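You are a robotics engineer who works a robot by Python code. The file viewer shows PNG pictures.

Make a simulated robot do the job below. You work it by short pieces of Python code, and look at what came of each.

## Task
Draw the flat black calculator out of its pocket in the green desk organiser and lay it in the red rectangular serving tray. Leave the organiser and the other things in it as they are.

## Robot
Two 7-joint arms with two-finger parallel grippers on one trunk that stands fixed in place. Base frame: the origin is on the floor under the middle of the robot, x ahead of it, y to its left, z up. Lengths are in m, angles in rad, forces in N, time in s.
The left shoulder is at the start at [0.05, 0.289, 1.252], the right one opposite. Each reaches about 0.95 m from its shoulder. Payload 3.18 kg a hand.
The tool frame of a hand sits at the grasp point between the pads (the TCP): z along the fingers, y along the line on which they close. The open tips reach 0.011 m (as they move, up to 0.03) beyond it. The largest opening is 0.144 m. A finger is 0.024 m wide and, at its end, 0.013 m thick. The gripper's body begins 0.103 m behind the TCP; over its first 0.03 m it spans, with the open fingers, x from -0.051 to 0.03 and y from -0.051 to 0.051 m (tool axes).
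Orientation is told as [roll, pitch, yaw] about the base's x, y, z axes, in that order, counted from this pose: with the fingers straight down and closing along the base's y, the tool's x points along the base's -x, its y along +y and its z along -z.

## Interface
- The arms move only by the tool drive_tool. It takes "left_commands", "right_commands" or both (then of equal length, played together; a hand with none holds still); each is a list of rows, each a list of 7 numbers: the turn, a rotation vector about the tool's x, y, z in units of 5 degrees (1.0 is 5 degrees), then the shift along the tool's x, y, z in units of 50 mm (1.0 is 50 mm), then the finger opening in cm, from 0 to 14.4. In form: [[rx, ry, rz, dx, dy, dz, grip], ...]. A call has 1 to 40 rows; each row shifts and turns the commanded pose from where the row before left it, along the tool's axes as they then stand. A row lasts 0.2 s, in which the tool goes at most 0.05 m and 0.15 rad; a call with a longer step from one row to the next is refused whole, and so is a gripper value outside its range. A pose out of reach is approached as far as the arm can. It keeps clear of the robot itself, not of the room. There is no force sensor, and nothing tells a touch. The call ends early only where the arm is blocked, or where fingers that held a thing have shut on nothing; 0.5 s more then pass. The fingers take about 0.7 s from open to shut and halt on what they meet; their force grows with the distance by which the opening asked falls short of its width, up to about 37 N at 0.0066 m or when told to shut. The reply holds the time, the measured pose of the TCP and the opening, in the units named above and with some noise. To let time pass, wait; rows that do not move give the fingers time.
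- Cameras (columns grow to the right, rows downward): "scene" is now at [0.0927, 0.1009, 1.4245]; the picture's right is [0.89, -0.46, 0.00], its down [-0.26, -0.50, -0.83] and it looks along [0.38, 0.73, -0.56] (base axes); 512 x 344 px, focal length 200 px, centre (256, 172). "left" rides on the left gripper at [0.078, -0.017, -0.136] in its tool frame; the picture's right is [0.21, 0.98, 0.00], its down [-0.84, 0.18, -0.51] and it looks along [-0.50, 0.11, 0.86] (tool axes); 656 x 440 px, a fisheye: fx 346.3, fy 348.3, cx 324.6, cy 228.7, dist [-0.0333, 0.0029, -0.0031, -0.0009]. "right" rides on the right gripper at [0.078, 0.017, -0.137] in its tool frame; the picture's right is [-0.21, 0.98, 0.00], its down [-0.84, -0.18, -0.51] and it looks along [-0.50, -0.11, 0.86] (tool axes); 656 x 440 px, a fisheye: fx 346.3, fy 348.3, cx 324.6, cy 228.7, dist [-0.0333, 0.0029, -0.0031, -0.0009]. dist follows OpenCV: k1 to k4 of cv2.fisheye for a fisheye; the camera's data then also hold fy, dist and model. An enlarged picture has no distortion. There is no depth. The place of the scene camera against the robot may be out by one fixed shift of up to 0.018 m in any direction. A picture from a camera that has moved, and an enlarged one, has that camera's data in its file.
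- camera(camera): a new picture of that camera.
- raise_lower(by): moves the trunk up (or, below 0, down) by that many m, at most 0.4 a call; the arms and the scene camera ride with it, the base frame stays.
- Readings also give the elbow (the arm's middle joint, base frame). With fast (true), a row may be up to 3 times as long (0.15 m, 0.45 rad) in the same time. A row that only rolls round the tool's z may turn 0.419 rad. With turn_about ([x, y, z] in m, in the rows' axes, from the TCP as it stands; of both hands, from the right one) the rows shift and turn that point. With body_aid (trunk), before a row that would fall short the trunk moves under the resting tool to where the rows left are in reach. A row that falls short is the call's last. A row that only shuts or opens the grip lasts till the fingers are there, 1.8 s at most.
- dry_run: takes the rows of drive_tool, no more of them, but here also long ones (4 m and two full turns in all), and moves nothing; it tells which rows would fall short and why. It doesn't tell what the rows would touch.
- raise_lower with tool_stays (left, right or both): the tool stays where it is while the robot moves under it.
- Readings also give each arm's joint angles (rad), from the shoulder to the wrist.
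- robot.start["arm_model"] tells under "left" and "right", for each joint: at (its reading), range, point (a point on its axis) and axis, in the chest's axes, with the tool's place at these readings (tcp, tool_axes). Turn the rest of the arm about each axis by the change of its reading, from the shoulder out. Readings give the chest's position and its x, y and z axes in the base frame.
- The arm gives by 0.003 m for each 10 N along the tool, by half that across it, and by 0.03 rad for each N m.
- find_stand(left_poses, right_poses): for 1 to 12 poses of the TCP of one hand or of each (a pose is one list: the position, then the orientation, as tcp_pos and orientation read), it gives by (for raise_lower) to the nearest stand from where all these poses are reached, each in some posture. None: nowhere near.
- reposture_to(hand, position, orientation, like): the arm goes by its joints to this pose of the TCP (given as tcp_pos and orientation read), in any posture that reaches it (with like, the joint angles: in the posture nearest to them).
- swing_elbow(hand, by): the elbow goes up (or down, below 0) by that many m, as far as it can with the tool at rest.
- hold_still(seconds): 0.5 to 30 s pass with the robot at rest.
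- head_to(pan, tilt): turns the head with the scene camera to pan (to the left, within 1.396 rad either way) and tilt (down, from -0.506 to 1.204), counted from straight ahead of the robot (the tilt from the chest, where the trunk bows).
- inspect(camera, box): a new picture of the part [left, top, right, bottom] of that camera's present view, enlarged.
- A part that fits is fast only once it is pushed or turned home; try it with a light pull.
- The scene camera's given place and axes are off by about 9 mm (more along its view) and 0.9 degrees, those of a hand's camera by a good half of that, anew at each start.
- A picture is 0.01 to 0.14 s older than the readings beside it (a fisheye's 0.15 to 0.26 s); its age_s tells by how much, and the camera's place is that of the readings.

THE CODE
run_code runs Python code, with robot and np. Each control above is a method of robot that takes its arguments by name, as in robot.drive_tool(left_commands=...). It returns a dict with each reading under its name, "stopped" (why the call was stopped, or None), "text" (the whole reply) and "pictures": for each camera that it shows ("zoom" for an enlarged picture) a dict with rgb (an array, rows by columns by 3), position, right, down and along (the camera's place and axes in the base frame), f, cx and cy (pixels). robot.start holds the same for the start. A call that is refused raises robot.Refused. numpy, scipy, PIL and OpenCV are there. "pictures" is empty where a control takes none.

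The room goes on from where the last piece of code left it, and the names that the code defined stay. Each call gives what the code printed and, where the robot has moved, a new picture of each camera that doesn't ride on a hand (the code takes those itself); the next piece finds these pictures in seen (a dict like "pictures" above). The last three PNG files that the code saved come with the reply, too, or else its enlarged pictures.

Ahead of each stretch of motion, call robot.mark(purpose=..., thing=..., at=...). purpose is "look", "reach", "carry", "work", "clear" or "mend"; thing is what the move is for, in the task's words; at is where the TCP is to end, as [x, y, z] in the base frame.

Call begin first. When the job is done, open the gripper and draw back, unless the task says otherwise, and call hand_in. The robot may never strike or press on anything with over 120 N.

Request:
begin()

```text
The code runs in /workdir/runs/start0.
time_s: 0.0
left_tcp_pos: [0.1849, 0.695, 1.2646]
left_orientation: [0.001, 0.0, 0.0]
left_grip_width: 0.144
left_joint angles: [2.094, 0.253, 1.121, 1.728, 0.244, 2.189, 0.22]
left_elbow: [0.3434, 0.4077, 1.4382]
right_tcp_pos: [0.4179, 0.0208, 1.2006]
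right_orientation: [0.0, -0.001, 0.0]
right_grip_width: 0.1436
right_joint angles: [2.238, 0.133, -1.763, 1.649, -1.454, 1.749, -2.271]
right_elbow: [0.3423, -0.3071, 1.4733]
trunk travel left (down, up): [-0.331, 0.038]
chest position: [0.0297, 0.0005, 1.253]
chest axes: [[1.0, -0.0002, -0.0002], [0.0002, 1.0, 0.0], [0.0002, 0.0, 1.0]]
head pan, tilt: [1.091, 0.599]
at 0 s; pictures: scene
```

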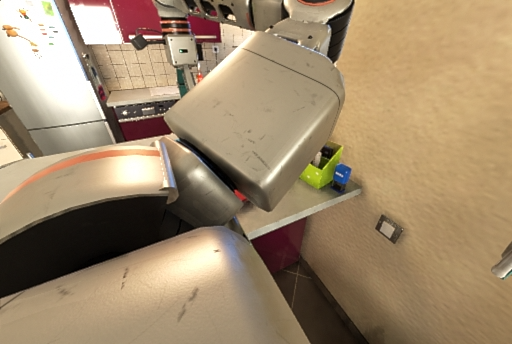

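```python
from PIL import Image
import json
print(robot.start.keys())
print(robot.start['arm_model'])
def save(p,name,scale=1):
    im=Image.fromarray(np.asarray(p['rgb']).astype(np.uint8))
    if scale!=1: im=im.resize((int(im.width*scale),int(im.height*scale)),Image.LANCZOS)
    im.save(name)
def info(p): print({k:v for k,v in p.items() if k!='rgb'})
P0={}
for c in ['left','right','scene']:
    r=robot.camera(camera=c); p=r['pictures'][c]; P0[c]=p; info(p); save(p,c+'0.png',2)
```

```text
dict_keys(['stopped', 'text', 'time_s', 'left_tcp_pos', 'left_orientation', 'left_grip_width', 'left_joint angles', 'left_elbow', 'right_tcp_pos', 'right_orientation', 'right_grip_width', 'right_joint angles', 'right_elbow', 'trunk travel left (down, up)', 'chest position', 'chest axes', 'head pan, tilt', 'pictures', 'arm_model'])
{'left': {'at': [2.09405, 0.25325, 1.12102, 1.72857, 0.24435, 2.18934, 0.21991], 'range': [[-1.15192, 2.96706], [-0.40143, 2.56563], [-2.56563, 2.56563], [0.03491, 2.51327], [-2.86234, 2.86234], [-2.86234, 2.86234], [-3.00197, 3.00197]], 'point': [[0.02, 0.2156, 0.0], [0.02, 0.2886, 0.0], [0.1116, 0.316, 0.0528], [0.3124, 0.4071, 0.1843], [0.2782, 0.5074, 0.2204], [0.155, 0.6952, 0.2625], [0.155, 0.6952, 0.2075]], 'axis': [[0.0, -1.0, 0.0], [-0.4997, 0.0, 0.8662], [-0.8386, -0.2506, -0.4837], [-0.3556, -0.4208, 0.8345], [0.5393, -0.8216, -0.1845], [-0.1889, -0.8451, 0.5002], [-0.0002, 0.0001, 1.0]], 'slides': [False, False, False, False, False, False, False], 'tcp': [0.1551, 0.6951, 0.0115], 'tool_axes': [[-1.0, -0.0001, -0.0002], [-0.0001, 1.0, -0.0001], [0.0002, -0.0001, -1.0]]}, 'right': {'at': [2.23821, 0.13299, -1.76243, 1.64881, -1.45299, 1.74952, -2.27067], 'range': [[-1.15192, 2.96706], [-0.40143, 2.56563], [-2.56563, 2.56563], [0.03491, 2.51327], [-2.86234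, 2.86234], [-2.86234, 2.86234], [-3.00197, 3.00197]], 'point': [[0.02, -0.2156, 0.0], [0.02, -0.2886, 0.0], [0.105, -0.3031, 0.067], [0.3103, -0.3064, 0.2211], [0.3522, -0.2028, 0.2276], [0.3885, 0.0212, 0.2009], [0.3885, 0.0212, 0.1459]], 'axis': [[0.0, -1.0, 0.0], [0.6189, 0.0, -0.7854], [0.7785, -0.1327, 0.6135], [-0.5877, 0.1889, 0.7867], [0.1589, 0.9804, -0.1166], [-0.6625, 0.5582, -0.4996], [-0.0006, 0.0003, -1.0]], 'slides': [False, False, False, False, False, False, False], 'tcp': [0.3883, 0.0213, -0.0501], 'tool_axes': [[-1.0, 0.0004, 0.0006], [0.0004, 1.0, 0.0003], [-0.0006, 0.0003, -1.0]]}}
{'position': array([0.108 , 0.679 , 1.3995]), 'right': array([-2.098e-01,  9.778e-01,  3.000e-04]), 'down': array([0.8423, 0.1806, 0.508 ]), 'along': array([ 0.4966,  0.1067, -0.8614]), 'f': 346.3, 'cx': 324.6, 'cy': 228.7, 'fy': 348.3, 'dist': array([-0.0333,  0.0029, -0.0031, -0.0009]), 'model': 'fisheye', 'age_s': 0.215}
{'position': array([0.3402, 0.0372, 1.3394]), 'right': array([ 0.2083,  0.9781, -0.001 ]), 'down': array([ 0.843 , -0.1791,  0.5072]), 'along': array([ 0.4959, -0.1064, -0.8618]), 'f': 346.3, 'cx': 324.6, 'cy': 228.7, 'fy': 348.3, 'dist': array([-0.0333,  0.0029, -0.0031, -0.0009]), 'model': 'fisheye', 'age_s': 0.177}
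{'position': array([0.0927, 0.1009, 1.4245]), 'right': array([ 0.8867, -0.4624,  0.    ]), 'down': array([-0.2606, -0.4998, -0.826 ]), 'along': array([ 0.382 ,  0.7324, -0.5637]), 'f': 199.8, 'cx': 256.0, 'cy': 172.0, 'age_s': 0.11}
at 0 s; pictures: left0.png, right0.png, scene0.png
```

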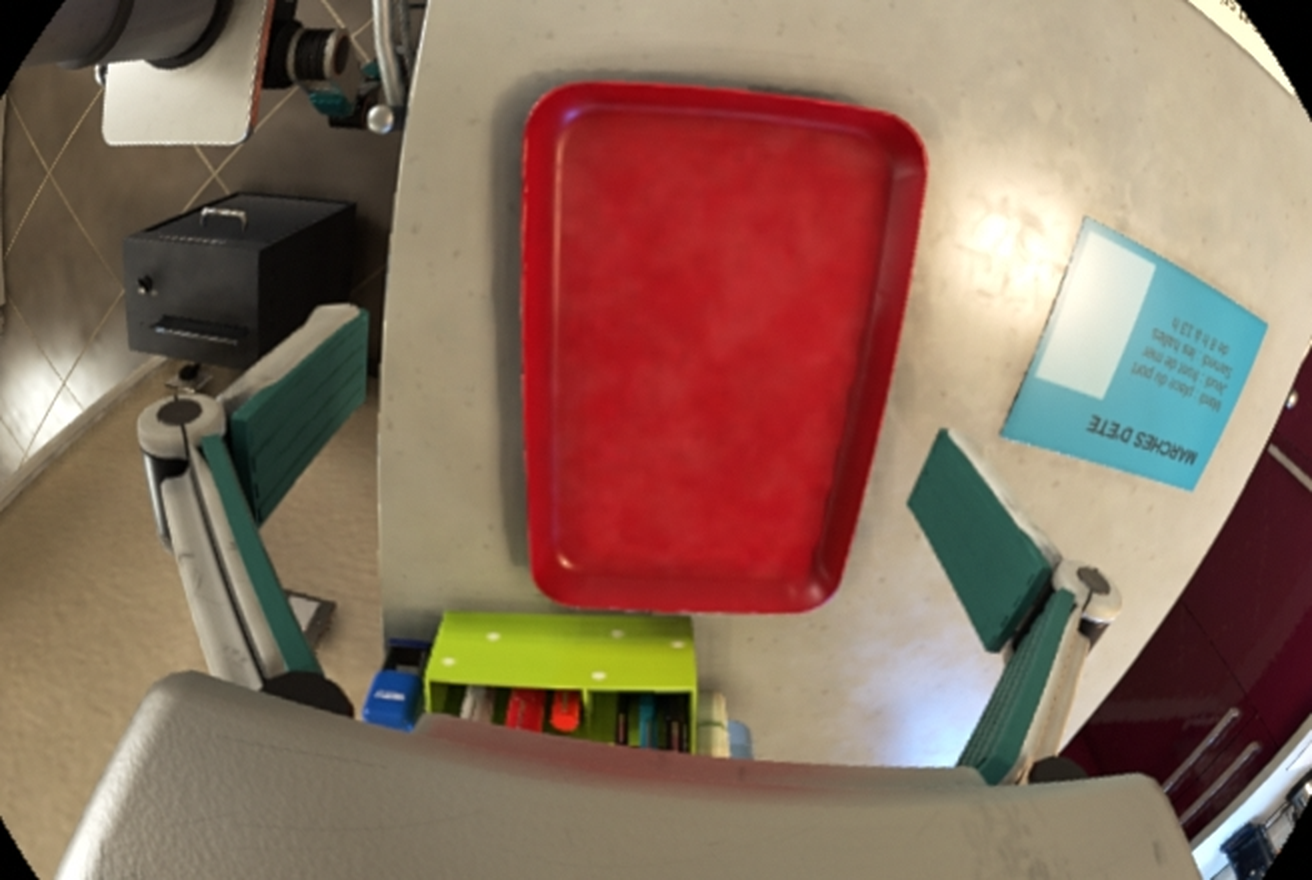

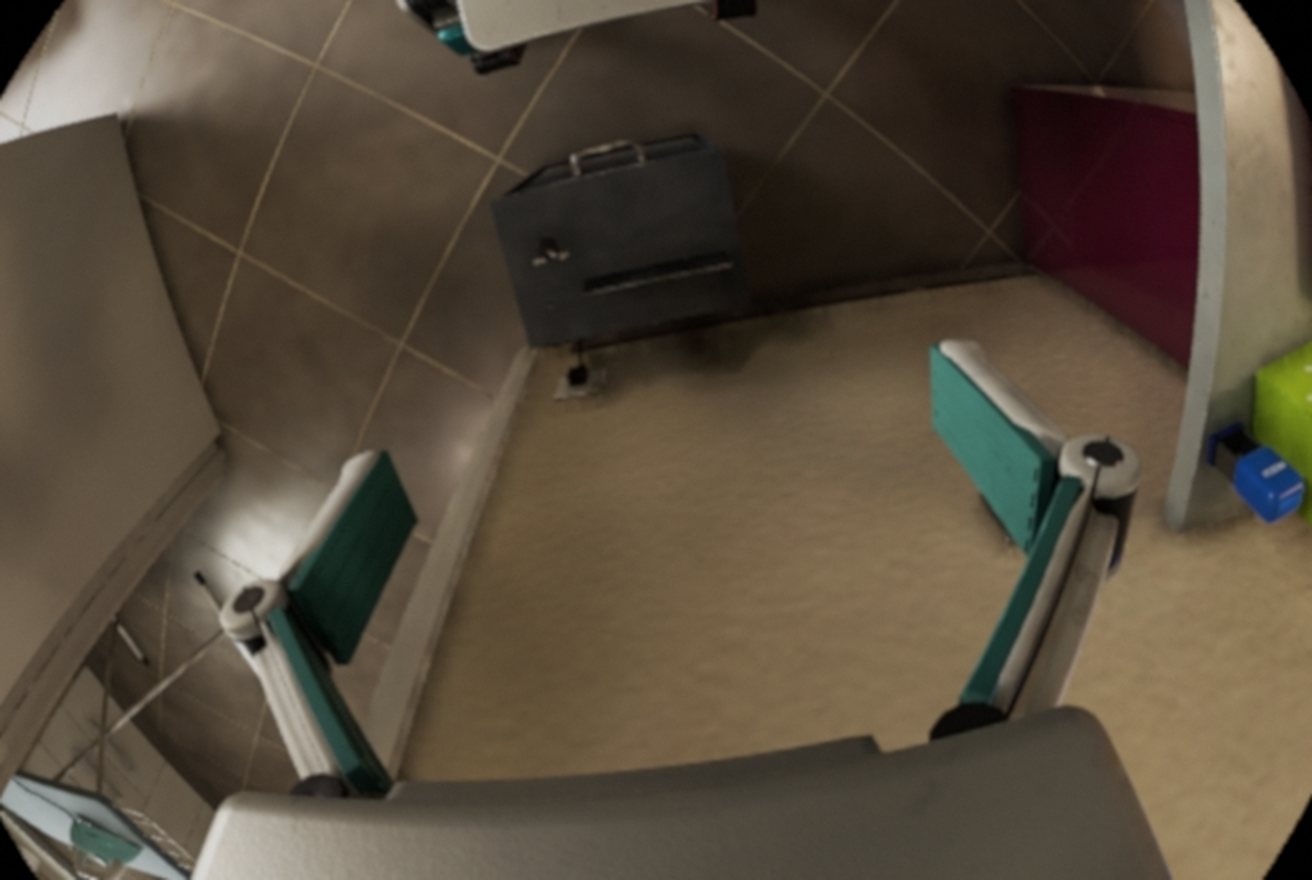

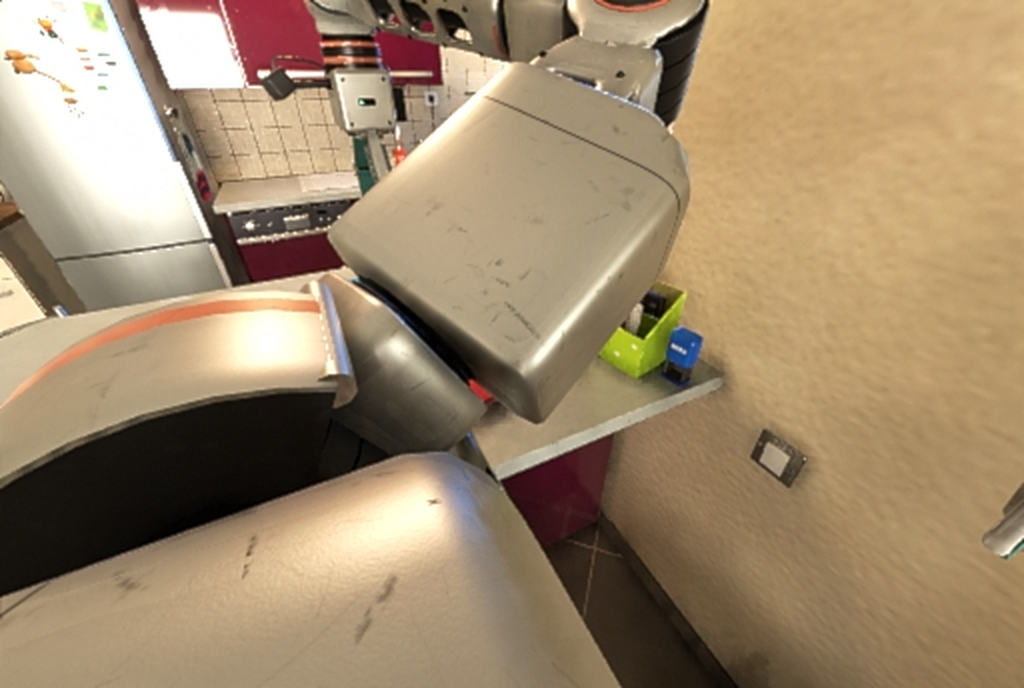

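```python
Z0={}
for c,b in [('left',[170,280,390,400]),('scene',[285,130,375,205]),('right',[560,150,656,280])]:
    r=robot.inspect(camera=c,box=b); p=r['pictures']['zoom']; Z0[c]=p; info(p); print(p['rgb'].shape); save(p,'z'+c+'.png',1.5)
```

```text
{'position': array([0.108 , 0.679 , 1.3995]), 'right': array([-2.098e-01,  9.778e-01,  3.000e-04]), 'down': array([0.8423, 0.1806, 0.508 ]), 'along': array([ 0.4966,  0.1067, -0.8614]), 'f': 877.1, 'cx': 470.9, 'cy': 3.0, 'age_s': 0.215}
(656, 656, 3)
{'position': array([0.0927, 0.1009, 1.4245]), 'right': array([ 0.8867, -0.4624,  0.    ]), 'down': array([-0.2606, -0.4998, -0.826 ]), 'along': array([ 0.382 ,  0.7324, -0.5637]), 'f': 916.4, 'cx': -83.4, 'cy': 192.6, 'age_s': 0.11}
(344, 512, 3)
{'position': array([0.3402, 0.0372, 1.3394]), 'right': array([ 0.2083,  0.9781, -0.001 ]), 'down': array([ 0.843 , -0.1791,  0.5072]), 'along': array([ 0.4959, -0.1064, -0.8618]), 'f': 865.7, 'cx': -716.1, 'cy': 386.5, 'age_s': 0.177}
(656, 656, 3)
at 0 s; pictures: zleft.png, zscene.png, zright.png
```

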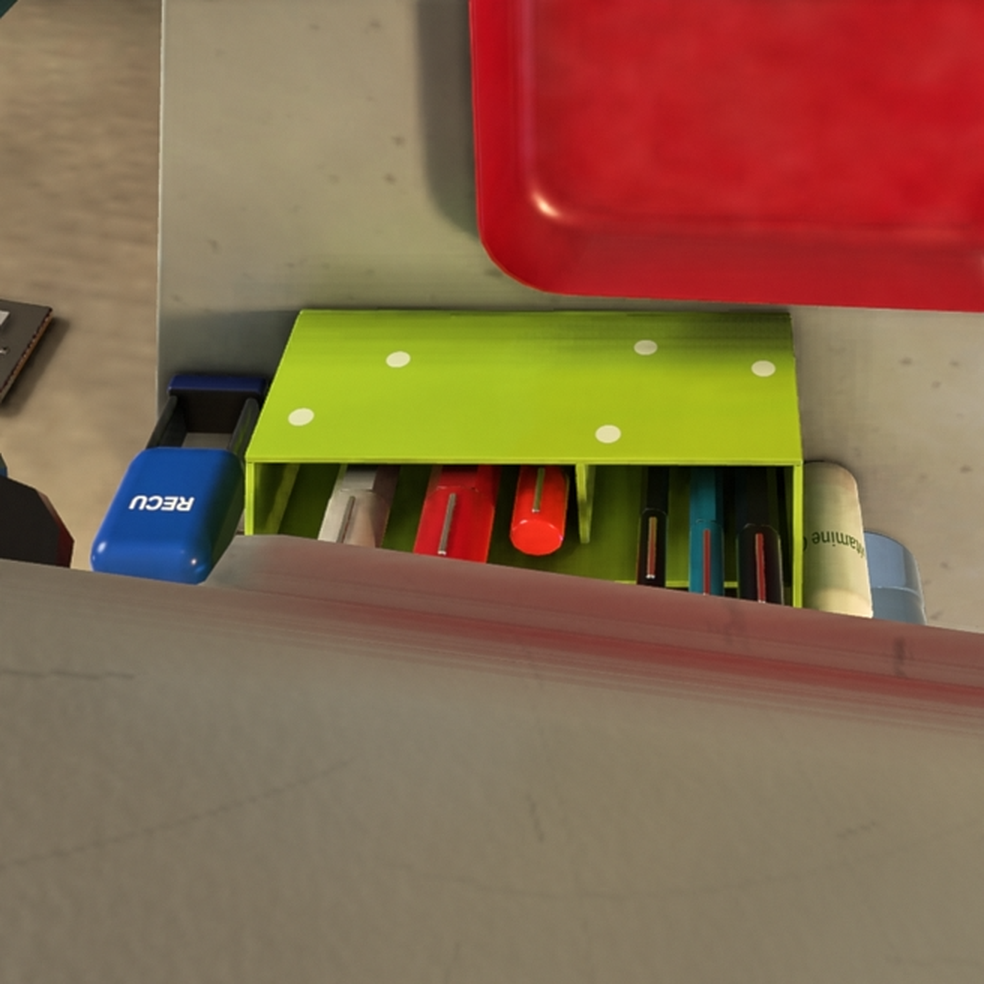

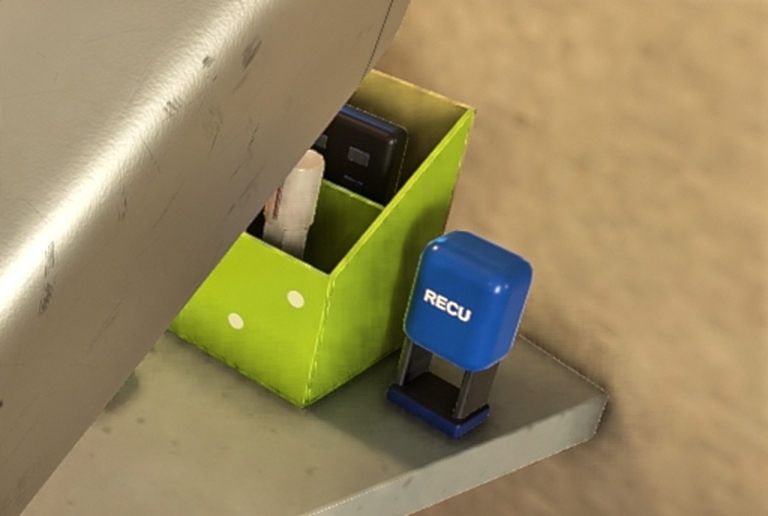

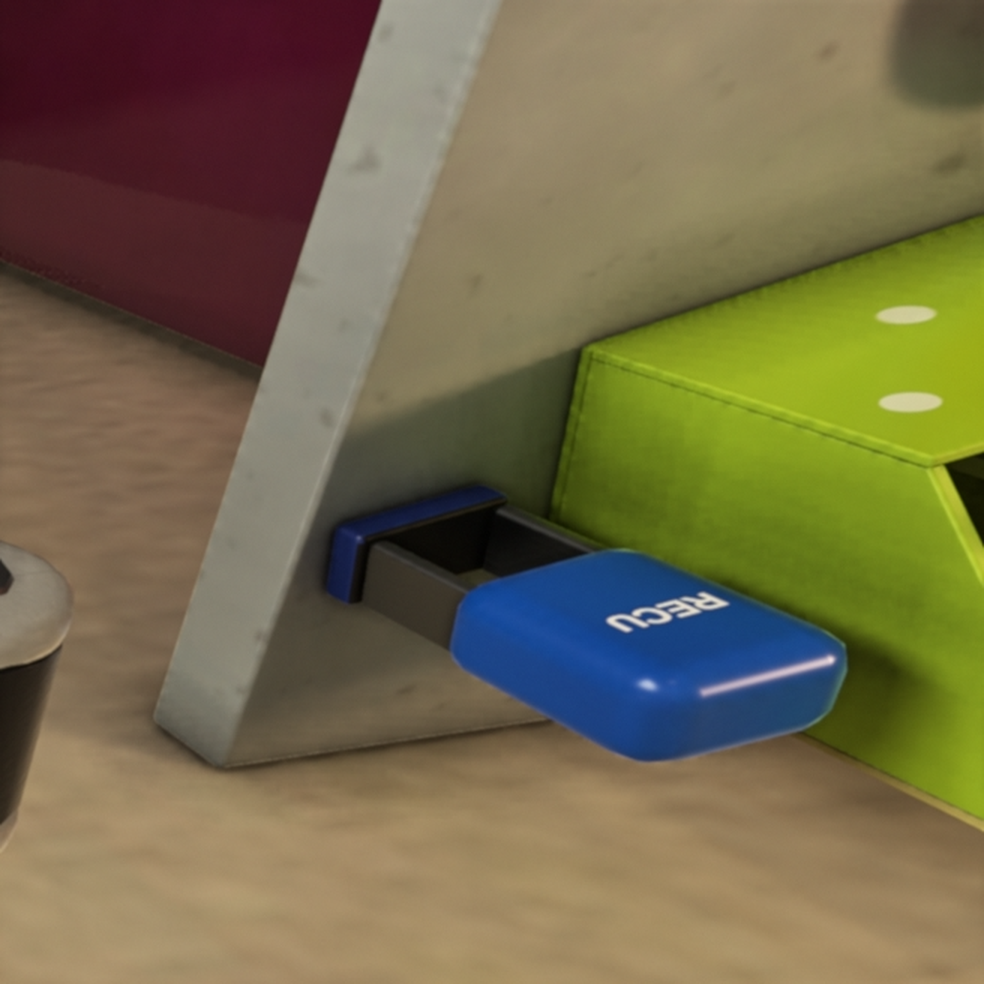

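```python
import cv2
from scipy.spatial.transform import Rotation as Rot
np.set_printoptions(precision=4,suppress=True)
def ray(p,u,v,s=1.0):
    u=(u+0.5)/s-0.5; v=(v+0.5)/s-0.5
    if p.get('model')=='fisheye':
        K=np.array([[p['f'],0,p['cx']],[0,p['fy'],p['cy']],[0,0,1]])
        x,y=cv2.fisheye.undistortPoints(np.array([[[u,v]]],float),K,np.array(p['dist'],float))[0,0]
    else:
        x=(u-p['cx'])/p['f']; y=(v-p['cy'])/p['f']
    d=x*np.array(p['right'])+y*np.array(p['down'])+np.array(p['along'])
    return np.array(p['position']),d/np.linalg.norm(d)
def tri(rs):
    A=np.zeros((3,3));b=np.zeros(3)
    for o,d in rs:
        M=np.eye(3)-np.outer(d,d);A+=M;b+=M@o
    X=np.linalg.solve(A,b)
    return X,np.array([np.linalg.norm(np.cross(X-o,d)) for o,d in rs])
def onz(r,z):
    o,d=r; return o+d*(z-o[2])/d[2]
def proj(p,X,s=1.0):
    q=np.array(X)-p['position']; c=np.array([q@p['right'],q@p['down'],q@p['along']])
    if p.get('model')=='fisheye':
        K=np.array([[p['f'],0,p['cx']],[0,p['fy'],p['cy']],[0,0,1]])
        uv=cv2.fisheye.distortPoints(np.array([[c[:2]/c[2]]]),K,np.array(p['dist'],float))[0,0]
    else: uv=np.array([p['cx'],p['cy']])+p['f']*c[:2]/c[2]
    return (uv+0.5)*s-0.5
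pts={'A':dict(left=(301,310),scene=(305,406),right=(586,347)),
'B':dict(left=(246,459),scene=(330,276),right=(931,464)),
'd1':dict(left=(398,359),scene=(236,321),right=(906,315)),
'd2':dict(left=(301,417),scene=(295,299),right=(910,402)),
'tc':dict(scene=(608,395),right=(226,768))}
for k,v in pts.items():
    print(k,*tri([ray(Z0[c],*uv,1.5) for c,uv in v.items()]))
    if 'left' in v: print('   lr',*tri([ray(Z0[c],*uv,1.5) for c,uv in v.items() if c!='scene']))
```

```text
A [0.6249 0.5711 0.8945] [0.0043 0.0124 0.01  ]
   lr [0.6191 0.5765 0.9002] [0.0021 0.0021]
B [0.6258 0.5718 0.9885] [0.0034 0.01   0.0082]
   lr [0.621  0.5762 0.9929] [0.0018 0.0018]
d1 [0.6129 0.6271 0.9276] [0.0038 0.0119 0.0096]
   lr [0.6073 0.6316 0.9336] [0.0018 0.0018]
d2 [0.6201 0.5898 0.9646] [0.0036 0.0113 0.0091]
   lr [0.615  0.5945 0.97  ] [0.0015 0.0015]
tc [0.7422 0.4499 0.9455] [0.0079 0.0079]
at 0 s; pictures: none, as the robot has not moved
```

```python
zt=0.90
L=Z0['left']
for n,uv,z in [('A',(301,310),zt),('A2',(790,313),zt),('B',(246,459),0.993),('B2',(802,461),0.993),('edge1',(162,10),zt),('edge2',(158,400),zt)]:
    print(n,onz(ray(L,*uv,1.5),z))
Rr=Z0['right']
for n,uv,z in [('tc',(226,768),zt),('wall',(545,722),zt),('edge',(500,0),zt),('org side',(552,520),zt),('A',(586,347),zt)]:
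    print(n,onz(ray(Rr,*uv,1.5),z))
S=Z0['scene']
for n,uv,z in [('tc',(608,395),zt),('wall',(522,336),zt),('A',(305,406),zt),('B',(330,276),0.993),('side',(400,349),zt)]:
    print('S',n,onz(ray(S,*uv,1.5),z))
for n,uv in [('t1',(530,85)),('t2',(935,115)),('t3',(835,612)),('t4',(530,605)),('c',(705,350))]:
    print(n,onz(ray(P0['left'],*uv,2),0.92))
print(robot.find_stand(left_poses=[[0.68,0.66,1.05,0,0,0]]))
```

```text
A [0.6163 0.5763 0.9   ]
A2 [0.566 0.821 0.9  ]
B [0.618  0.5763 0.993 ]
B2 [0.5669 0.8215 0.993 ]
edge1 [0.449  0.5062 0.9   ]
edge2 [0.6978 0.5051 0.9   ]
tc [0.8002 0.5086 0.9   ]
wall [0.8015 0.6321 0.9   ]
edge [0.4902 0.5046 0.9   ]
org side [0.696  0.5956 0.9   ]
A [0.6215 0.5788 0.9   ]
S tc [0.7906 0.475  0.9   ]
S wall [0.7931 0.542  0.9   ]
S A [0.6199 0.5521 0.9   ]
S B [0.619  0.5544 0.993 ]
S side [0.713 0.568 0.9  ]
t1 [0.1185 0.5991 0.92  ]
t2 [0.0675 0.8774 0.92  ]
t3 [0.5161 0.9513 0.92  ]
t4 [0.5656 0.6612 0.92  ]
c [0.2852 0.7592 0.92  ]
{'stopped': None, 'text': 'by: None', 'by': None, 'pictures': {}}
at 0 s; pictures: scene
```

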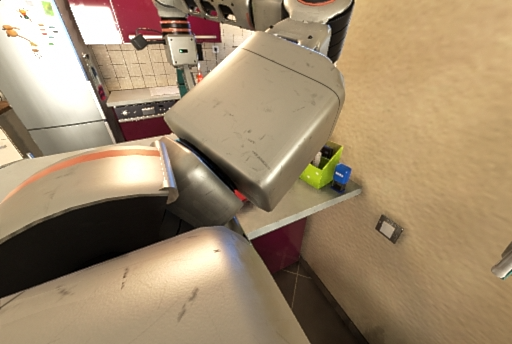

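```python
from scipy.optimize import least_squares
A=np.array([0.619,0.5768,0.90]); ey=np.array([-0.051,0.245,0]); ey/=np.linalg.norm(ey); ex=np.array([ey[1],-ey[0],0]); ez=np.array([0,0,1.])
print(np.degrees(np.arctan2(ex[1],ex[0])))
known=[((305,406),[0.6191,0.5765,0.9002]),((330,276),[0.621,0.5762,0.9929]),((236,321),[0.6073,0.6316,0.9336]),((295,299),[0.615,0.5945,0.97]),((608,395),[0.800,0.506,0.90])]
def adj(p,x):
    q=dict(p); R=Rot.from_rotvec(x[3:]).as_matrix()
    q['position']=p['position']+x[:3]
    for k in ['right','down','along']: q[k]=R@p[k]
    return q
def res(x):
    q=adj(S,x); return np.concatenate([(proj(q,X,1.5)-uv)/3 for uv,X in known]+[x[:3]/0.012,x[3:]/0.015])
sol=least_squares(res,np.zeros(6)); print(sol.x,sol.fun); xs=sol.x; S2=adj(S,xs)
def onplane(r,p0,n):
    o,d=r; return o+d*((p0-o)@n)/(d@n)
def loc(X): return np.array([(X-A)@ex,(X-A)@ey,X[2]])
for n,uv in [('backtop',(474,109)),('div',(385,206)),('B',(330,276))]:
    X=onplane(ray(S2,*uv,1.5),A,ey); print(n,X,loc(X))
r=robot.inspect(camera='scene',box=[310,135,350,170]); ZS=r['pictures']['zoom']; save(ZS,'zs.png',2); info(ZS)
m=robot.start['arm_model']['left']; pt=np.array(m['point']); print(np.linalg.norm(pt[3]-pt[1]),np.linalg.norm(pt[5]-pt[3]))
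```

```text
11.758949766738548
[ 0.0025  0.0045 -0.0044  0.0095 -0.009   0.021 ] [-1.1964  0.4715  0.9697  0.9813 -0.0086 -0.2009  0.3682 -0.0915 -0.2084
 -1.2369  0.2118  0.3732 -0.363   0.6314 -0.5991  1.398 ]
backtop [0.7313 0.6002 1.0655] [ 0.1147 -0.      1.0655]
div [0.6595 0.5852 1.0263] [ 0.0414 -0.      1.0263]
B [0.6189 0.5768 0.9952] [-0.0001 -0.      0.9952]
{'position': array([0.0927, 0.1009, 1.4245]), 'right': array([ 0.8867, -0.4624,  0.    ]), 'down': array([-0.2606, -0.4998, -0.826 ]), 'along': array([ 0.382 ,  0.7324, -0.5637]), 'f': 1963.7, 'cx': -471.3, 'cy': 363.7, 'age_s': 0.11}
0.3653854129545951 0.33747831041416576
at 0 s; pictures: zs.png
```

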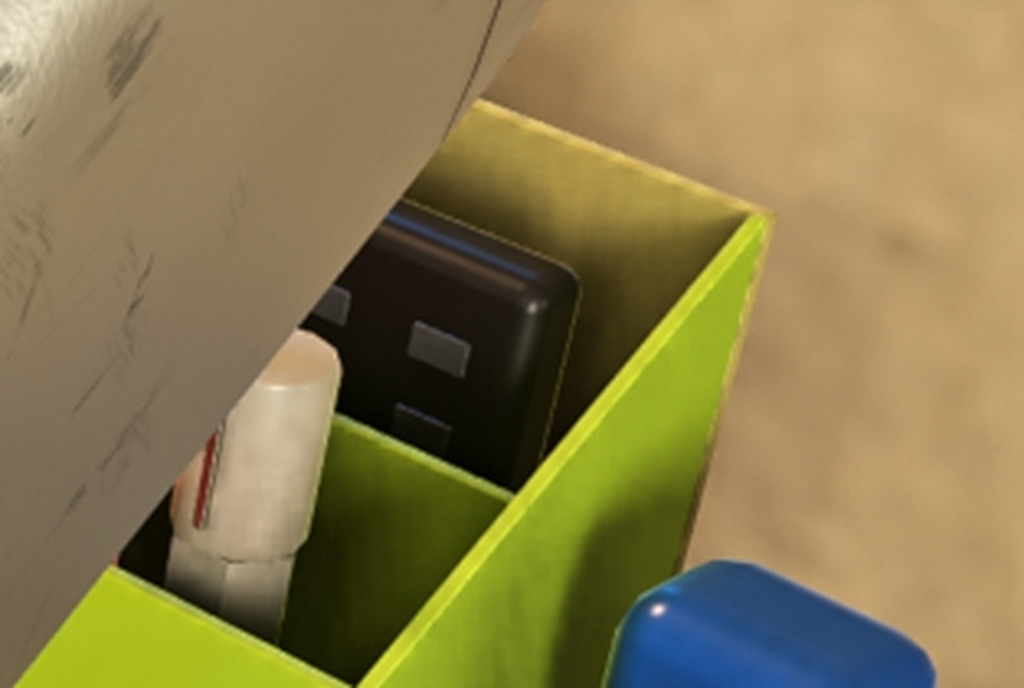

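```python
R0=np.diag([-1.,1,-1])
def R_of(o): return Rot.from_euler('xyz',o).as_matrix()@R0
def o_of(R): return Rot.from_matrix(R@R0.T).as_euler('xyz')
yaw0=np.arctan2(ex[1],ex[0])
G=A+0.07*ex+0.07*ey; G[2]=1.04; print(G)
def rv(ax,deg): return Rot.from_rotvec(np.array(ax)*np.radians(deg)).as_matrix()
for yaw in [0,90,-90,180]:
  for tf in [0,5,10,15,20,30,45]:
    out=[]
    for ts in [-20,0,20,40,60]:
        R=rv(ey,-tf)@rv(ex,ts)@rv(ez,yaw+np.degrees(yaw0))@R0
        out.append(robot.find_stand(left_poses=[list(G)+list(o_of(R))])['by'])
    print(yaw,tf,out)
```

```text
[0.6733 0.6596 1.04  ]
0 0 [None, None, None, -0.3, -0.3]
0 5 [None, None, -0.2, -0.3, -0.3]
0 10 [None, -0.2, -0.2, -0.3, -0.3]
0 15 [None, -0.2, -0.2, -0.3, -0.3]
0 20 [-0.2, -0.2, -0.2, -0.3, -0.3]
0 30 [-0.2, -0.2, -0.2, -0.2, -0.2]
0 45 [-0.2, 0.0, 0.0, 0.0, -0.2]
90 0 [None, None, None, -0.3, -0.3]
90 5 [None, None, -0.2, -0.3, -0.3]
90 10 [None, -0.2, -0.2, -0.3, -0.3]
90 15 [None, -0.2, -0.2, -0.3, -0.3]
90 20 [-0.2, -0.2, -0.2, -0.3, -0.3]
90 30 [-0.2, -0.2, -0.2, -0.2, -0.2]
90 45 [-0.2, 0.0, 0.0, 0.0, -0.2]
-90 0 [None, None, None, -0.3, -0.3]
-90 5 [None, None, -0.2, -0.3, -0.3]
-90 10 [None, -0.2, -0.2, -0.3, -0.3]
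-90 15 [None, -0.2, -0.2, -0.3, -0.3]
-90 20 [-0.2, -0.2, -0.2, -0.3, -0.3]
-90 30 [-0.2, -0.2, -0.2, -0.2, -0.2]
-90 45 [-0.2, 0.0, 0.0, 0.0, -0.2]
180 0 [None, None, None, -0.3, -0.3]
180 5 [None, None, -0.2, -0.3, -0.3]
180 10 [None, -0.2, -0.2, -0.3, -0.3]
180 15 [None, -0.2, -0.2, -0.3, -0.3]
180 20 [-0.2, -0.2, -0.2, -0.3, -0.3]
180 30 [-0.2, -0.2, -0.2, -0.2, -0.2]
180 45 [-0.2, 0.0, 0.0, 0.0, -0.2]
at 0 s; pictures: scene
```

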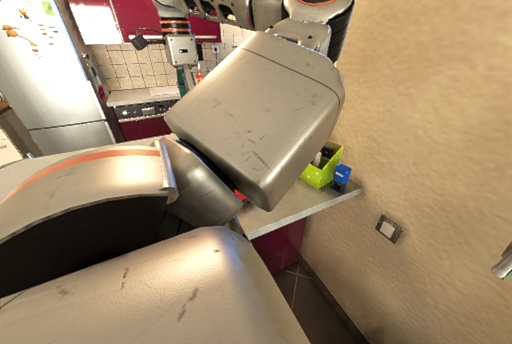

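```python
from scipy.spatial.transform import Slerp
def rows_from(p0,Rs,poses,grips):
    rows=[];p=np.array(p0,float);R=Rs
    for (q,Q),g in zip(poses,grips):
        d=R.T@(q-p); w=Rot.from_matrix(R.T@Q).as_rotvec()
        rows.append([float(x) for x in list(np.degrees(w)/5)+list(d/0.05)+[g]]); p=q;R=Q
    return rows
def ease(t): return t*t*(3-2*t)
def seg(p0,Ra,p1,Rb,n,e=ease):
    sl=Slerp([0,1],Rot.from_matrix([Ra,Rb]))
    return [(np.array(p0)+(np.array(p1)-p0)*e(t),sl(e(t)).as_matrix()) for t in np.arange(1,n+1)/n]
def tilt(tf,yaw=None):
    y=np.degrees(yaw0) if yaw is None else yaw
    return rv(ez,y)@rv([0,1,0],-tf)@R0
pc=np.array(robot.start['left_tcp_pos']); Rc=R_of([0,0,0])
p1=np.array([0.53,0.64,1.215]); R1=tilt(22)
rows=rows_from(pc,Rc,seg(pc,Rc,p1,R1,13),[14.4]*13)
print(np.array(rows)); print(robot.dry_run(left_commands=rows))
print('cam',p1+R1@np.array([0.078,-0.017,-0.136]))
```

```text
[[-0.0076 -0.0738 -0.0391 -0.1162 -0.0185  0.0167 14.4   ]
 [-0.0212 -0.2056 -0.1089 -0.3231 -0.0527  0.0486 14.4   ]
 [-0.0323 -0.3133 -0.166  -0.4903 -0.0852  0.0827 14.4   ]
 [-0.0409 -0.3971 -0.2104 -0.6167 -0.1172  0.1214 14.4   ]
 [-0.0471 -0.457  -0.2421 -0.7018 -0.1484  0.1637 14.4   ]
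 [-0.0508 -0.4929 -0.2611 -0.7458 -0.1767  0.2058 14.4   ]
 [-0.052  -0.5049 -0.2675 -0.7499 -0.1993  0.2425 14.4   ]
 [-0.0508 -0.4929 -0.2611 -0.7162 -0.2126  0.2678 14.4   ]
 [-0.0471 -0.457  -0.2421 -0.6481 -0.2132  0.2756 14.4   ]
 [-0.0409 -0.3971 -0.2104 -0.5491 -0.1981  0.2609 14.4   ]
 [-0.0323 -0.3133 -0.166  -0.4229 -0.1649  0.2201 14.4   ]
 [-0.0212 -0.2056 -0.1089 -0.2718 -0.1126  0.1516 14.4   ]
 [-0.0076 -0.0738 -0.0391 -0.0963 -0.0415  0.0561 14.4   ]]
{'stopped': None, 'text': 'every row is in reach', 'every row is in reach': '', 'pictures': {}}
cam [0.4128 0.5982 1.3119]
at 0 s; pictures: scene
```

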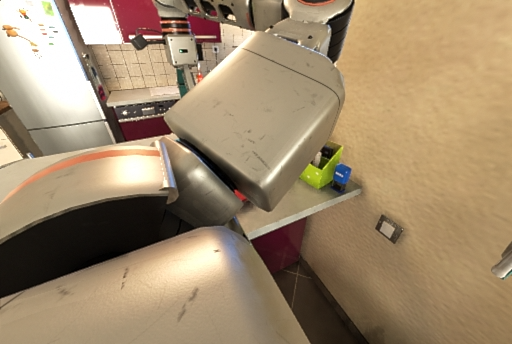

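```python
p1=np.array([0.54,0.635,1.215]); R1=tilt(22)
rows=rows_from(pc,Rc,seg(pc,Rc,p1,R1,13),[14.4]*13)
print(robot.dry_run(left_commands=rows)['text'])
robot.mark(purpose='reach',thing='flat black calculator',at=[float(x) for x in p1])
r=robot.drive_tool(left_commands=rows); print(r['text']); pc,Rc=p1,R1; print(o_of(R1))
st1=r
P1=robot.camera(camera='left')['pictures']['left']; save(P1,'l1.png',2); info(P1)
```

```text
every row is in reach
time_s: 3.2
left_tcp_pos: [0.5407, 0.636, 1.214]
left_orientation: [0.0, -0.382, 0.202]
left_grip_width: 0.144
left_joint angles: [1.672, -0.009, 1.136, 1.515, 0.948, 2.429, 1.012]
left_elbow: [0.4111, 0.3117, 1.3045]
right_tcp_pos: [0.418, 0.0208, 1.2006]
right_orientation: [0.0, 0.001, 0.0]
right_grip_width: 0.1436
right_joint angles: [2.239, 0.133, -1.763, 1.649, -1.452, 1.751, -2.271]
right_elbow: [0.3423, -0.3071, 1.4733]
left joints allow a turn about the tool's z of: [1.571, -2.269]
trunk travel left (down, up): [-0.331, 0.038]
chest position: [0.0298, 0.0006, 1.2528]
chest axes: [[1.0, 0.0, -0.0003], [0.0, 1.0, 0.0], [0.0003, 0.0, 1.0]]
head pan, tilt: [1.091, 0.599]
[-0.     -0.384   0.2052]
{'position': array([0.4224, 0.5949, 1.3093]), 'right': array([-0.3868,  0.919 , -0.0767]), 'down': array([0.5437, 0.2944, 0.786 ]), 'along': array([ 0.7449,  0.2623, -0.6135]), 'f': 346.3, 'cx': 324.6, 'cy': 228.7, 'fy': 348.3, 'dist': array([-0.0333,  0.0029, -0.0031, -0.0009]), 'model': 'fisheye', 'age_s': 0.222}
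at 3 s; pictures: scene, l1.png
```

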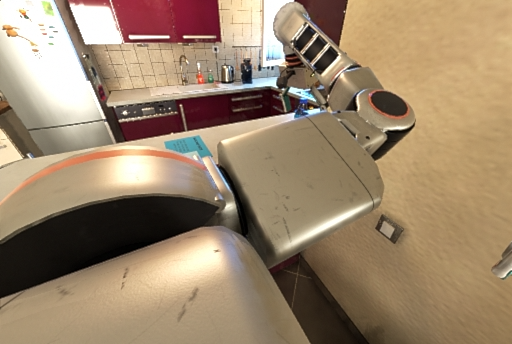

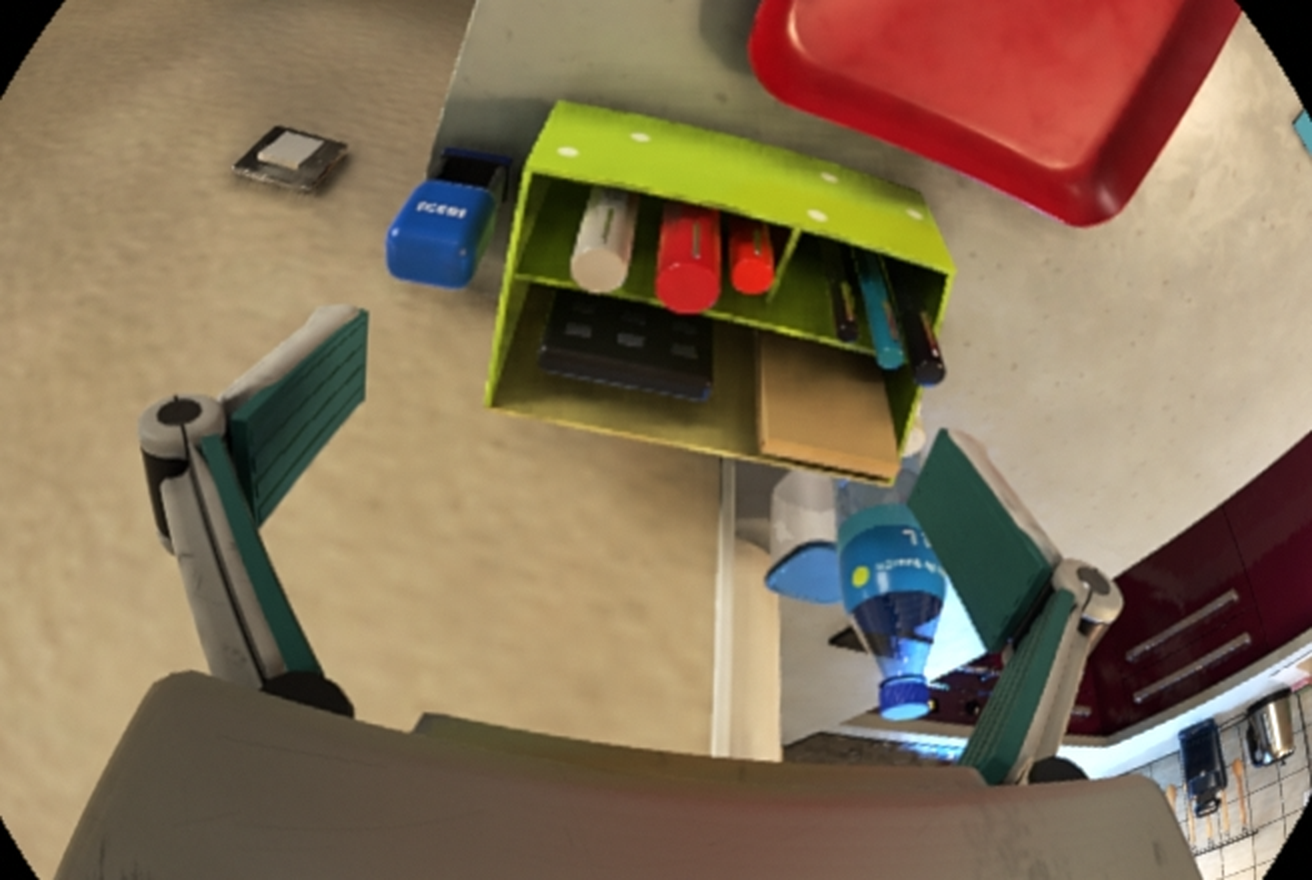

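```python
Z1=robot.inspect(camera='left',box=[230,30,490,260])['pictures']['zoom']; save(Z1,'z1.png',2); info(Z1)
Z1b=robot.inspect(camera='left',box=[255,100,385,230])['pictures']['zoom']; info(Z1b)
def saveg(p,name,scale,g=0.6):
    q=dict(p); q['rgb']=(255*(np.asarray(p['rgb'])/255.)**g).astype(np.uint8); save(q,name,scale)
saveg(Z1b,'z1b.png',2)
```

```text
{'position': array([0.4224, 0.5949, 1.3093]), 'right': array([-0.3868,  0.919 , -0.0767]), 'down': array([0.5437, 0.2944, 0.786 ]), 'along': array([ 0.7449,  0.2623, -0.6135]), 'f': 705.3, 'cx': 227.0, 'cy': 549.2, 'age_s': 0.222}
{'position': array([0.4224, 0.5949, 1.3093]), 'right': array([-0.3868,  0.919 , -0.0767]), 'down': array([0.5437, 0.2944, 0.786 ]), 'along': array([ 0.7449,  0.2623, -0.6135]), 'f': 1635.1, 'cx': 352.0, 'cy': 648.2, 'age_s': 0.222}
at 3 s; pictures: z1.png, z1b.png
```

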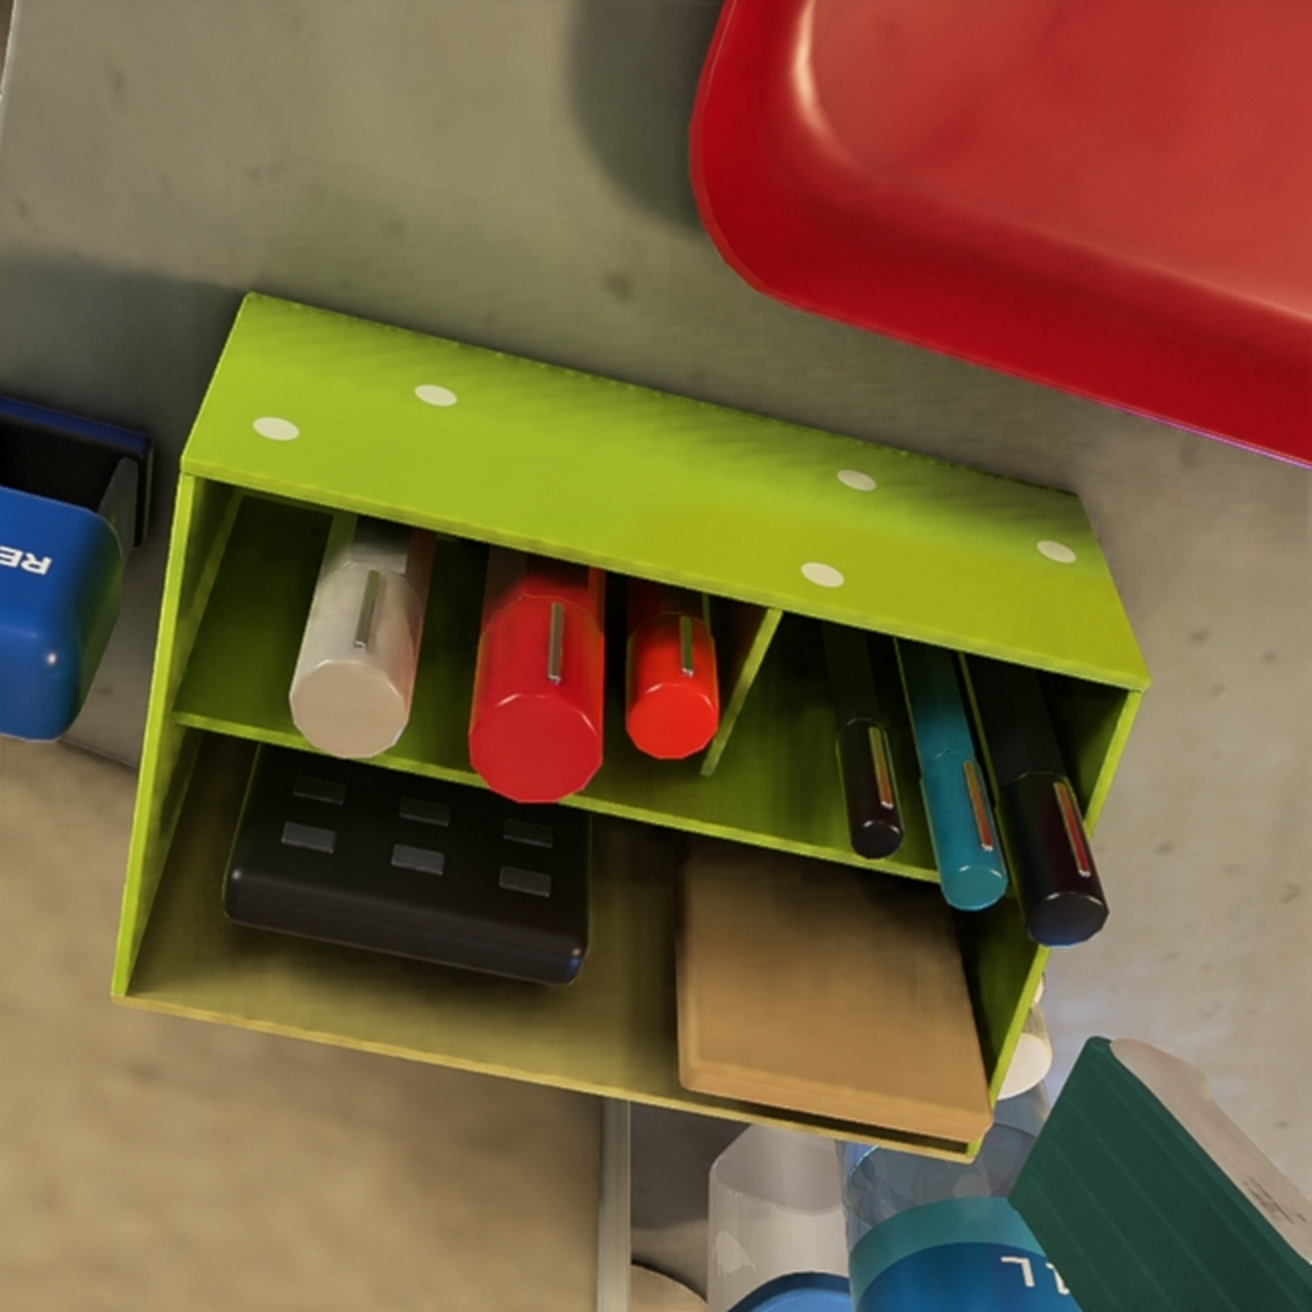

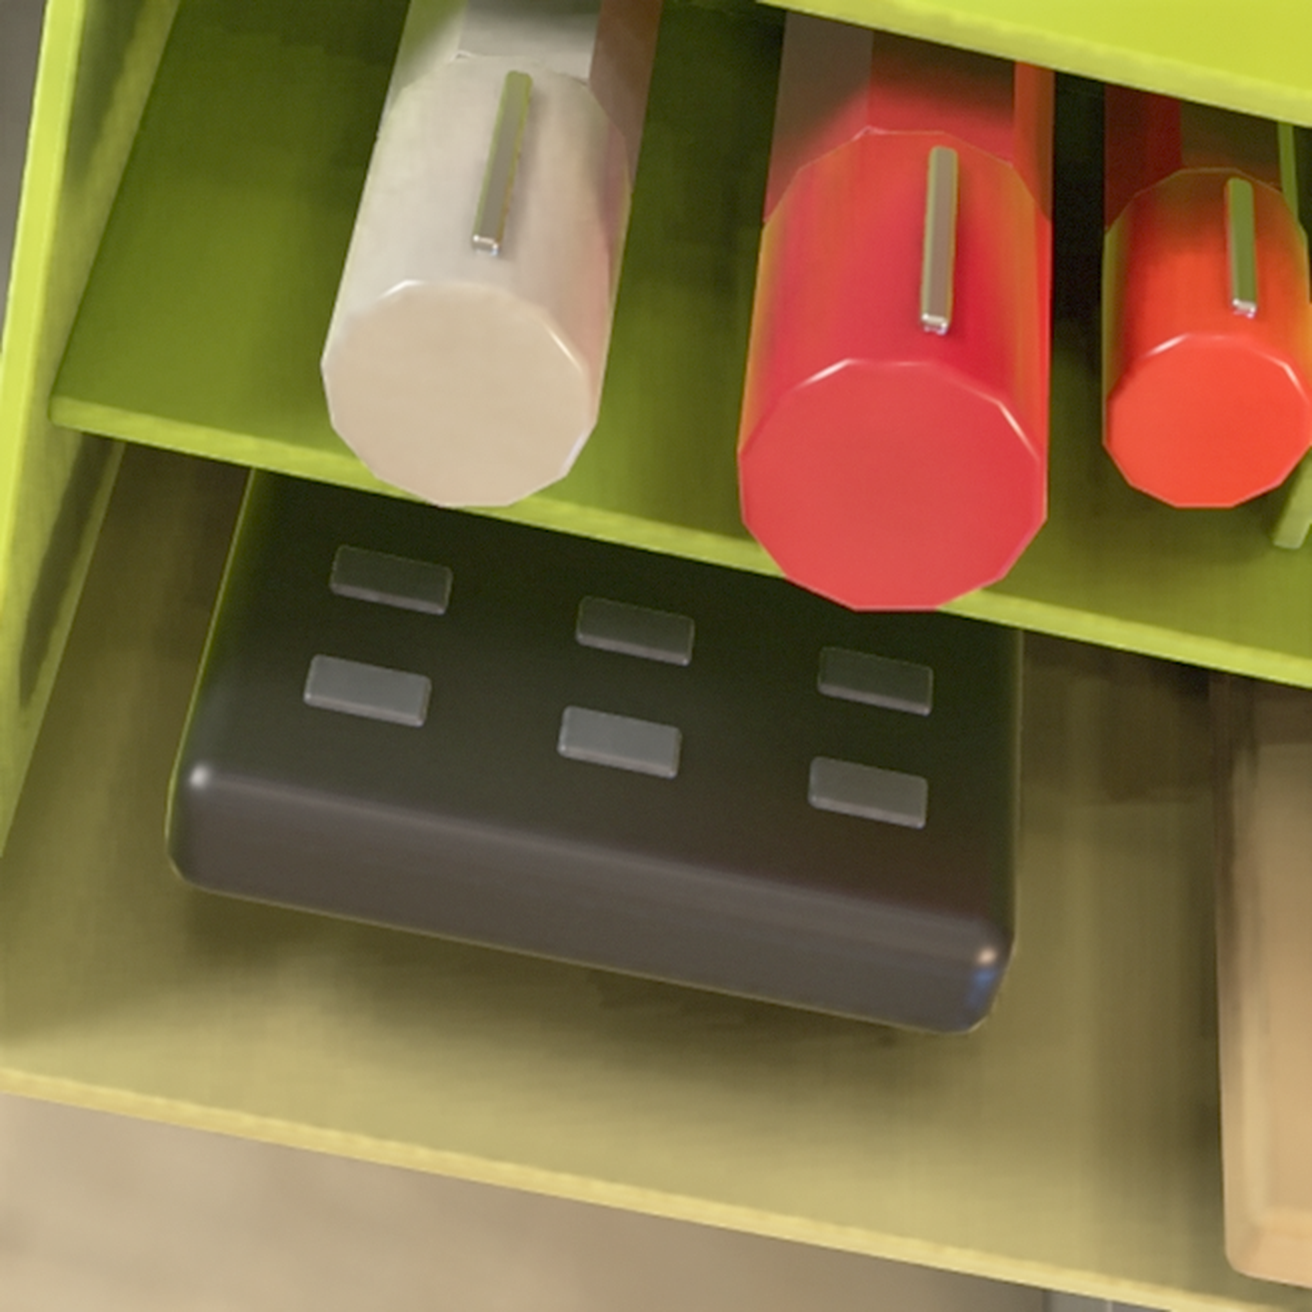

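```python
def pose_of(r,h='left'): return np.array(r[h+'_tcp_pos']),R_of(r[h+'_orientation'])
pm,Rm=pose_of(st1)
for sx in [1,-1]:
    for sy in [-1,1]:
        print(sx,sy,proj(P1,pm+Rm@np.array([sx*0.012,sy*0.072,0.011]),2))
def adjc(p,x):
    q=dict(p); M=np.array([p['right'],p['down'],p['along']]).T
    M2=M@Rot.from_rotvec(x[3:]).as_matrix()
    q['position']=p['position']+M@x[:3]; q['right'],q['down'],q['along']=M2.T
    return q
views={'L0':(Z0['left'],'l',1.5),'R0':(Z0['right'],'r',1.5),'S0':(Z0['scene'],'s',1.5),'SZ':(ZS,'s',2),'L1':(Z1,'l',2),'L1b':(Z1b,'l',2)}
obs={'A':dict(L0=(301,310),S0=(305,406),R0=(586,347),L1=(247,292)),
'B':dict(L0=(246,459),S0=(330,276),R0=(931,464),L1=(181,462)),
'A2':dict(L0=(790,313),L1=(1077,493)),
'B2':dict(L0=(802,461),L1=(1149,682)),
'd1':dict(L0=(398,359),S0=(236,321),R0=(906,315),L1=(436,395)),
'd2':dict(L0=(301,417),S0=(295,299),R0=(910,402),L1=(276,429)),
'd3':dict(L0=(645,347),L1=(856,480)),'d4':dict(L0=(608,434),L1=(822,574)),'d5':dict(L0=(763,368),L1=(1056,551)),
'tc':dict(S0=(608,395),R0=(226,768)),
'back':dict(SZ=(775,216),L1=(111,1001)),
'div':dict(SZ=(514,496),L1=(174,717)),
'k1':dict(SZ=(439,349),L1b=(367,688)),
'k2':dict(SZ=(421,430),L1b=(391,578)),
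'wpen':dict(SZ=(298,358),L1b=(460,393)),
'rpen2':dict(L0=(538,535),L1=(672,715)),
'rclip':dict(L0=(442,553),L1=(554,680)),
}
def bundle(obs,views,extra=None):
    names=list(obs); X0=[tri([ray(views[v][0],*uv,views[v][2]) for v,uv in obs[n].items()])[0] for n in names]
    ci={'l':0,'r':6,'s':12}
    def res(x):
        V={k:adjc(p,x[ci[c]:ci[c]+6]) for k,(p,c,s) in views.items()}
        out=[]; X=dict(zip(names,x[18:].reshape(-1,3)))
        for n in names:
            for v,uv in obs[n].items():
                p,c,s=views[v]; out.append((proj(V[v],X[n],s)-uv)/(p['f']*s)/0.002)
        for c,(a,b) in {'l':(0.003,0.006),'r':(0.003,0.006),'s':(0.010,0.011)}.items():
            out+= [x[ci[c]:ci[c]+3]/a,x[ci[c]+3:ci[c]+6]/b]
        out+=[(X['A']-X['B'])[:2]/0.001,(X['A2']-X['B2'])[:2]/0.001,[(X['A']-X['A2'])[2]/0.001,(X['B']-X['B2'])[2]/0.001,(X['A']-X['tc'])[2]/0.002]]
        if extra: out+=extra(x,X)
        return np.concatenate(out)
    sol=least_squares(res,np.concatenate([np.zeros(18)]+X0))
    return sol,dict(zip(names,sol.x[18:].reshape(-1,3)))
sol,X=bundle(obs,views); print(sol.x[:18].reshape(3,6),sol.cost)
for n in X: print(n,X[n],loc(X[n]))
```

```text
1 -1 [362.4883 343.7753]
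1 1 [928.487 452.948]
-1 -1 [360.9993 430.7226]
-1 1 [894.6009 527.2927]
[[-0.0023  0.0031  0.0034  0.0064  0.0049 -0.0014]
 [-0.0008 -0.0024 -0.0012  0.0037 -0.002  -0.003 ]
 [-0.0048 -0.0011  0.009   0.0077 -0.0141 -0.0136]] 15.062515408168766
A [0.617  0.5787 0.8967] [-0.0016  0.0023  0.8967]
B [0.6177 0.5786 0.9898] [-0.0009  0.002   0.9898]
A2 [0.5663 0.8217 0.8965] [-0.0017  0.2505  0.8965]
B2 [0.5665 0.8217 0.9898] [-0.0015  0.2505  0.9898]
d1 [0.6045 0.6337 0.9304] [-0.0026  0.0587  0.9304]
d2 [0.6124 0.597  0.9666] [-0.0024  0.0212  0.9666]
d3 [0.5807 0.7507 0.9213] [-0.0021  0.1781  0.9213]
d4 [0.5832 0.7357 0.9763] [-0.0027  0.1629  0.9763]
d5 [0.569  0.8071 0.9346] [-0.0021  0.2356  0.9346]
tc [0.7938 0.5064 0.8975] [ 0.1568 -0.1045  0.8975]
back [0.7302 0.6025 1.061 ] [0.1141 0.0025 1.061 ]
div [0.668  0.5954 1.0158] [0.0518 0.0083 1.0158]
k1 [0.683  0.6379 1.0245] [0.0751 0.0468 1.0245]
k2 [0.6831 0.638  1.0047] [0.0752 0.0469 1.0047]
wpen [0.6325 0.6321 1.0353] [0.0245 0.0514 1.0353]
rpen2 [0.6177 0.7115 1.0076] [0.0262 0.1322 1.0076]
rclip [0.6044 0.6722 1.0339] [0.0051 0.0964 1.0339]
at 3 s; pictures: none, as the robot has not moved
```

```python
Fa=robot.inspect(camera='left',box=[90,140,210,270])['pictures']['zoom']; saveg(Fa,'fa.png',1.5,0.7)
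Fb=robot.inspect(camera='left',box=[440,205,560,335])['pictures']['zoom']; saveg(Fb,'fb.png',1.5,0.7)
for F,sy in [(Fa,-1),(Fb,1)]:
    for sx in [1,-1]:
        Xf=pm+Rm@np.array([sx*0.012,sy*0.072,0.011])
        print(sx,sy,proj(F,Xf,1.5),proj(adjc(F,sol.x[:6]),Xf,1.5))
print(Rm.T@(P1['position']-pm))
```

```text
1 -1 [783.7206 316.9582] [784.5324 280.1551]
-1 -1 [787.5902 581.    ] [786.5621 553.3739]
1 1 [152.523  187.6362] [184.6441 165.5496]
-1 1 [ 45.9776 401.1156] [ 73.865  384.9995]
[ 0.0797 -0.0165 -0.1347]
at 3 s; pictures: fa.png, fb.png
```

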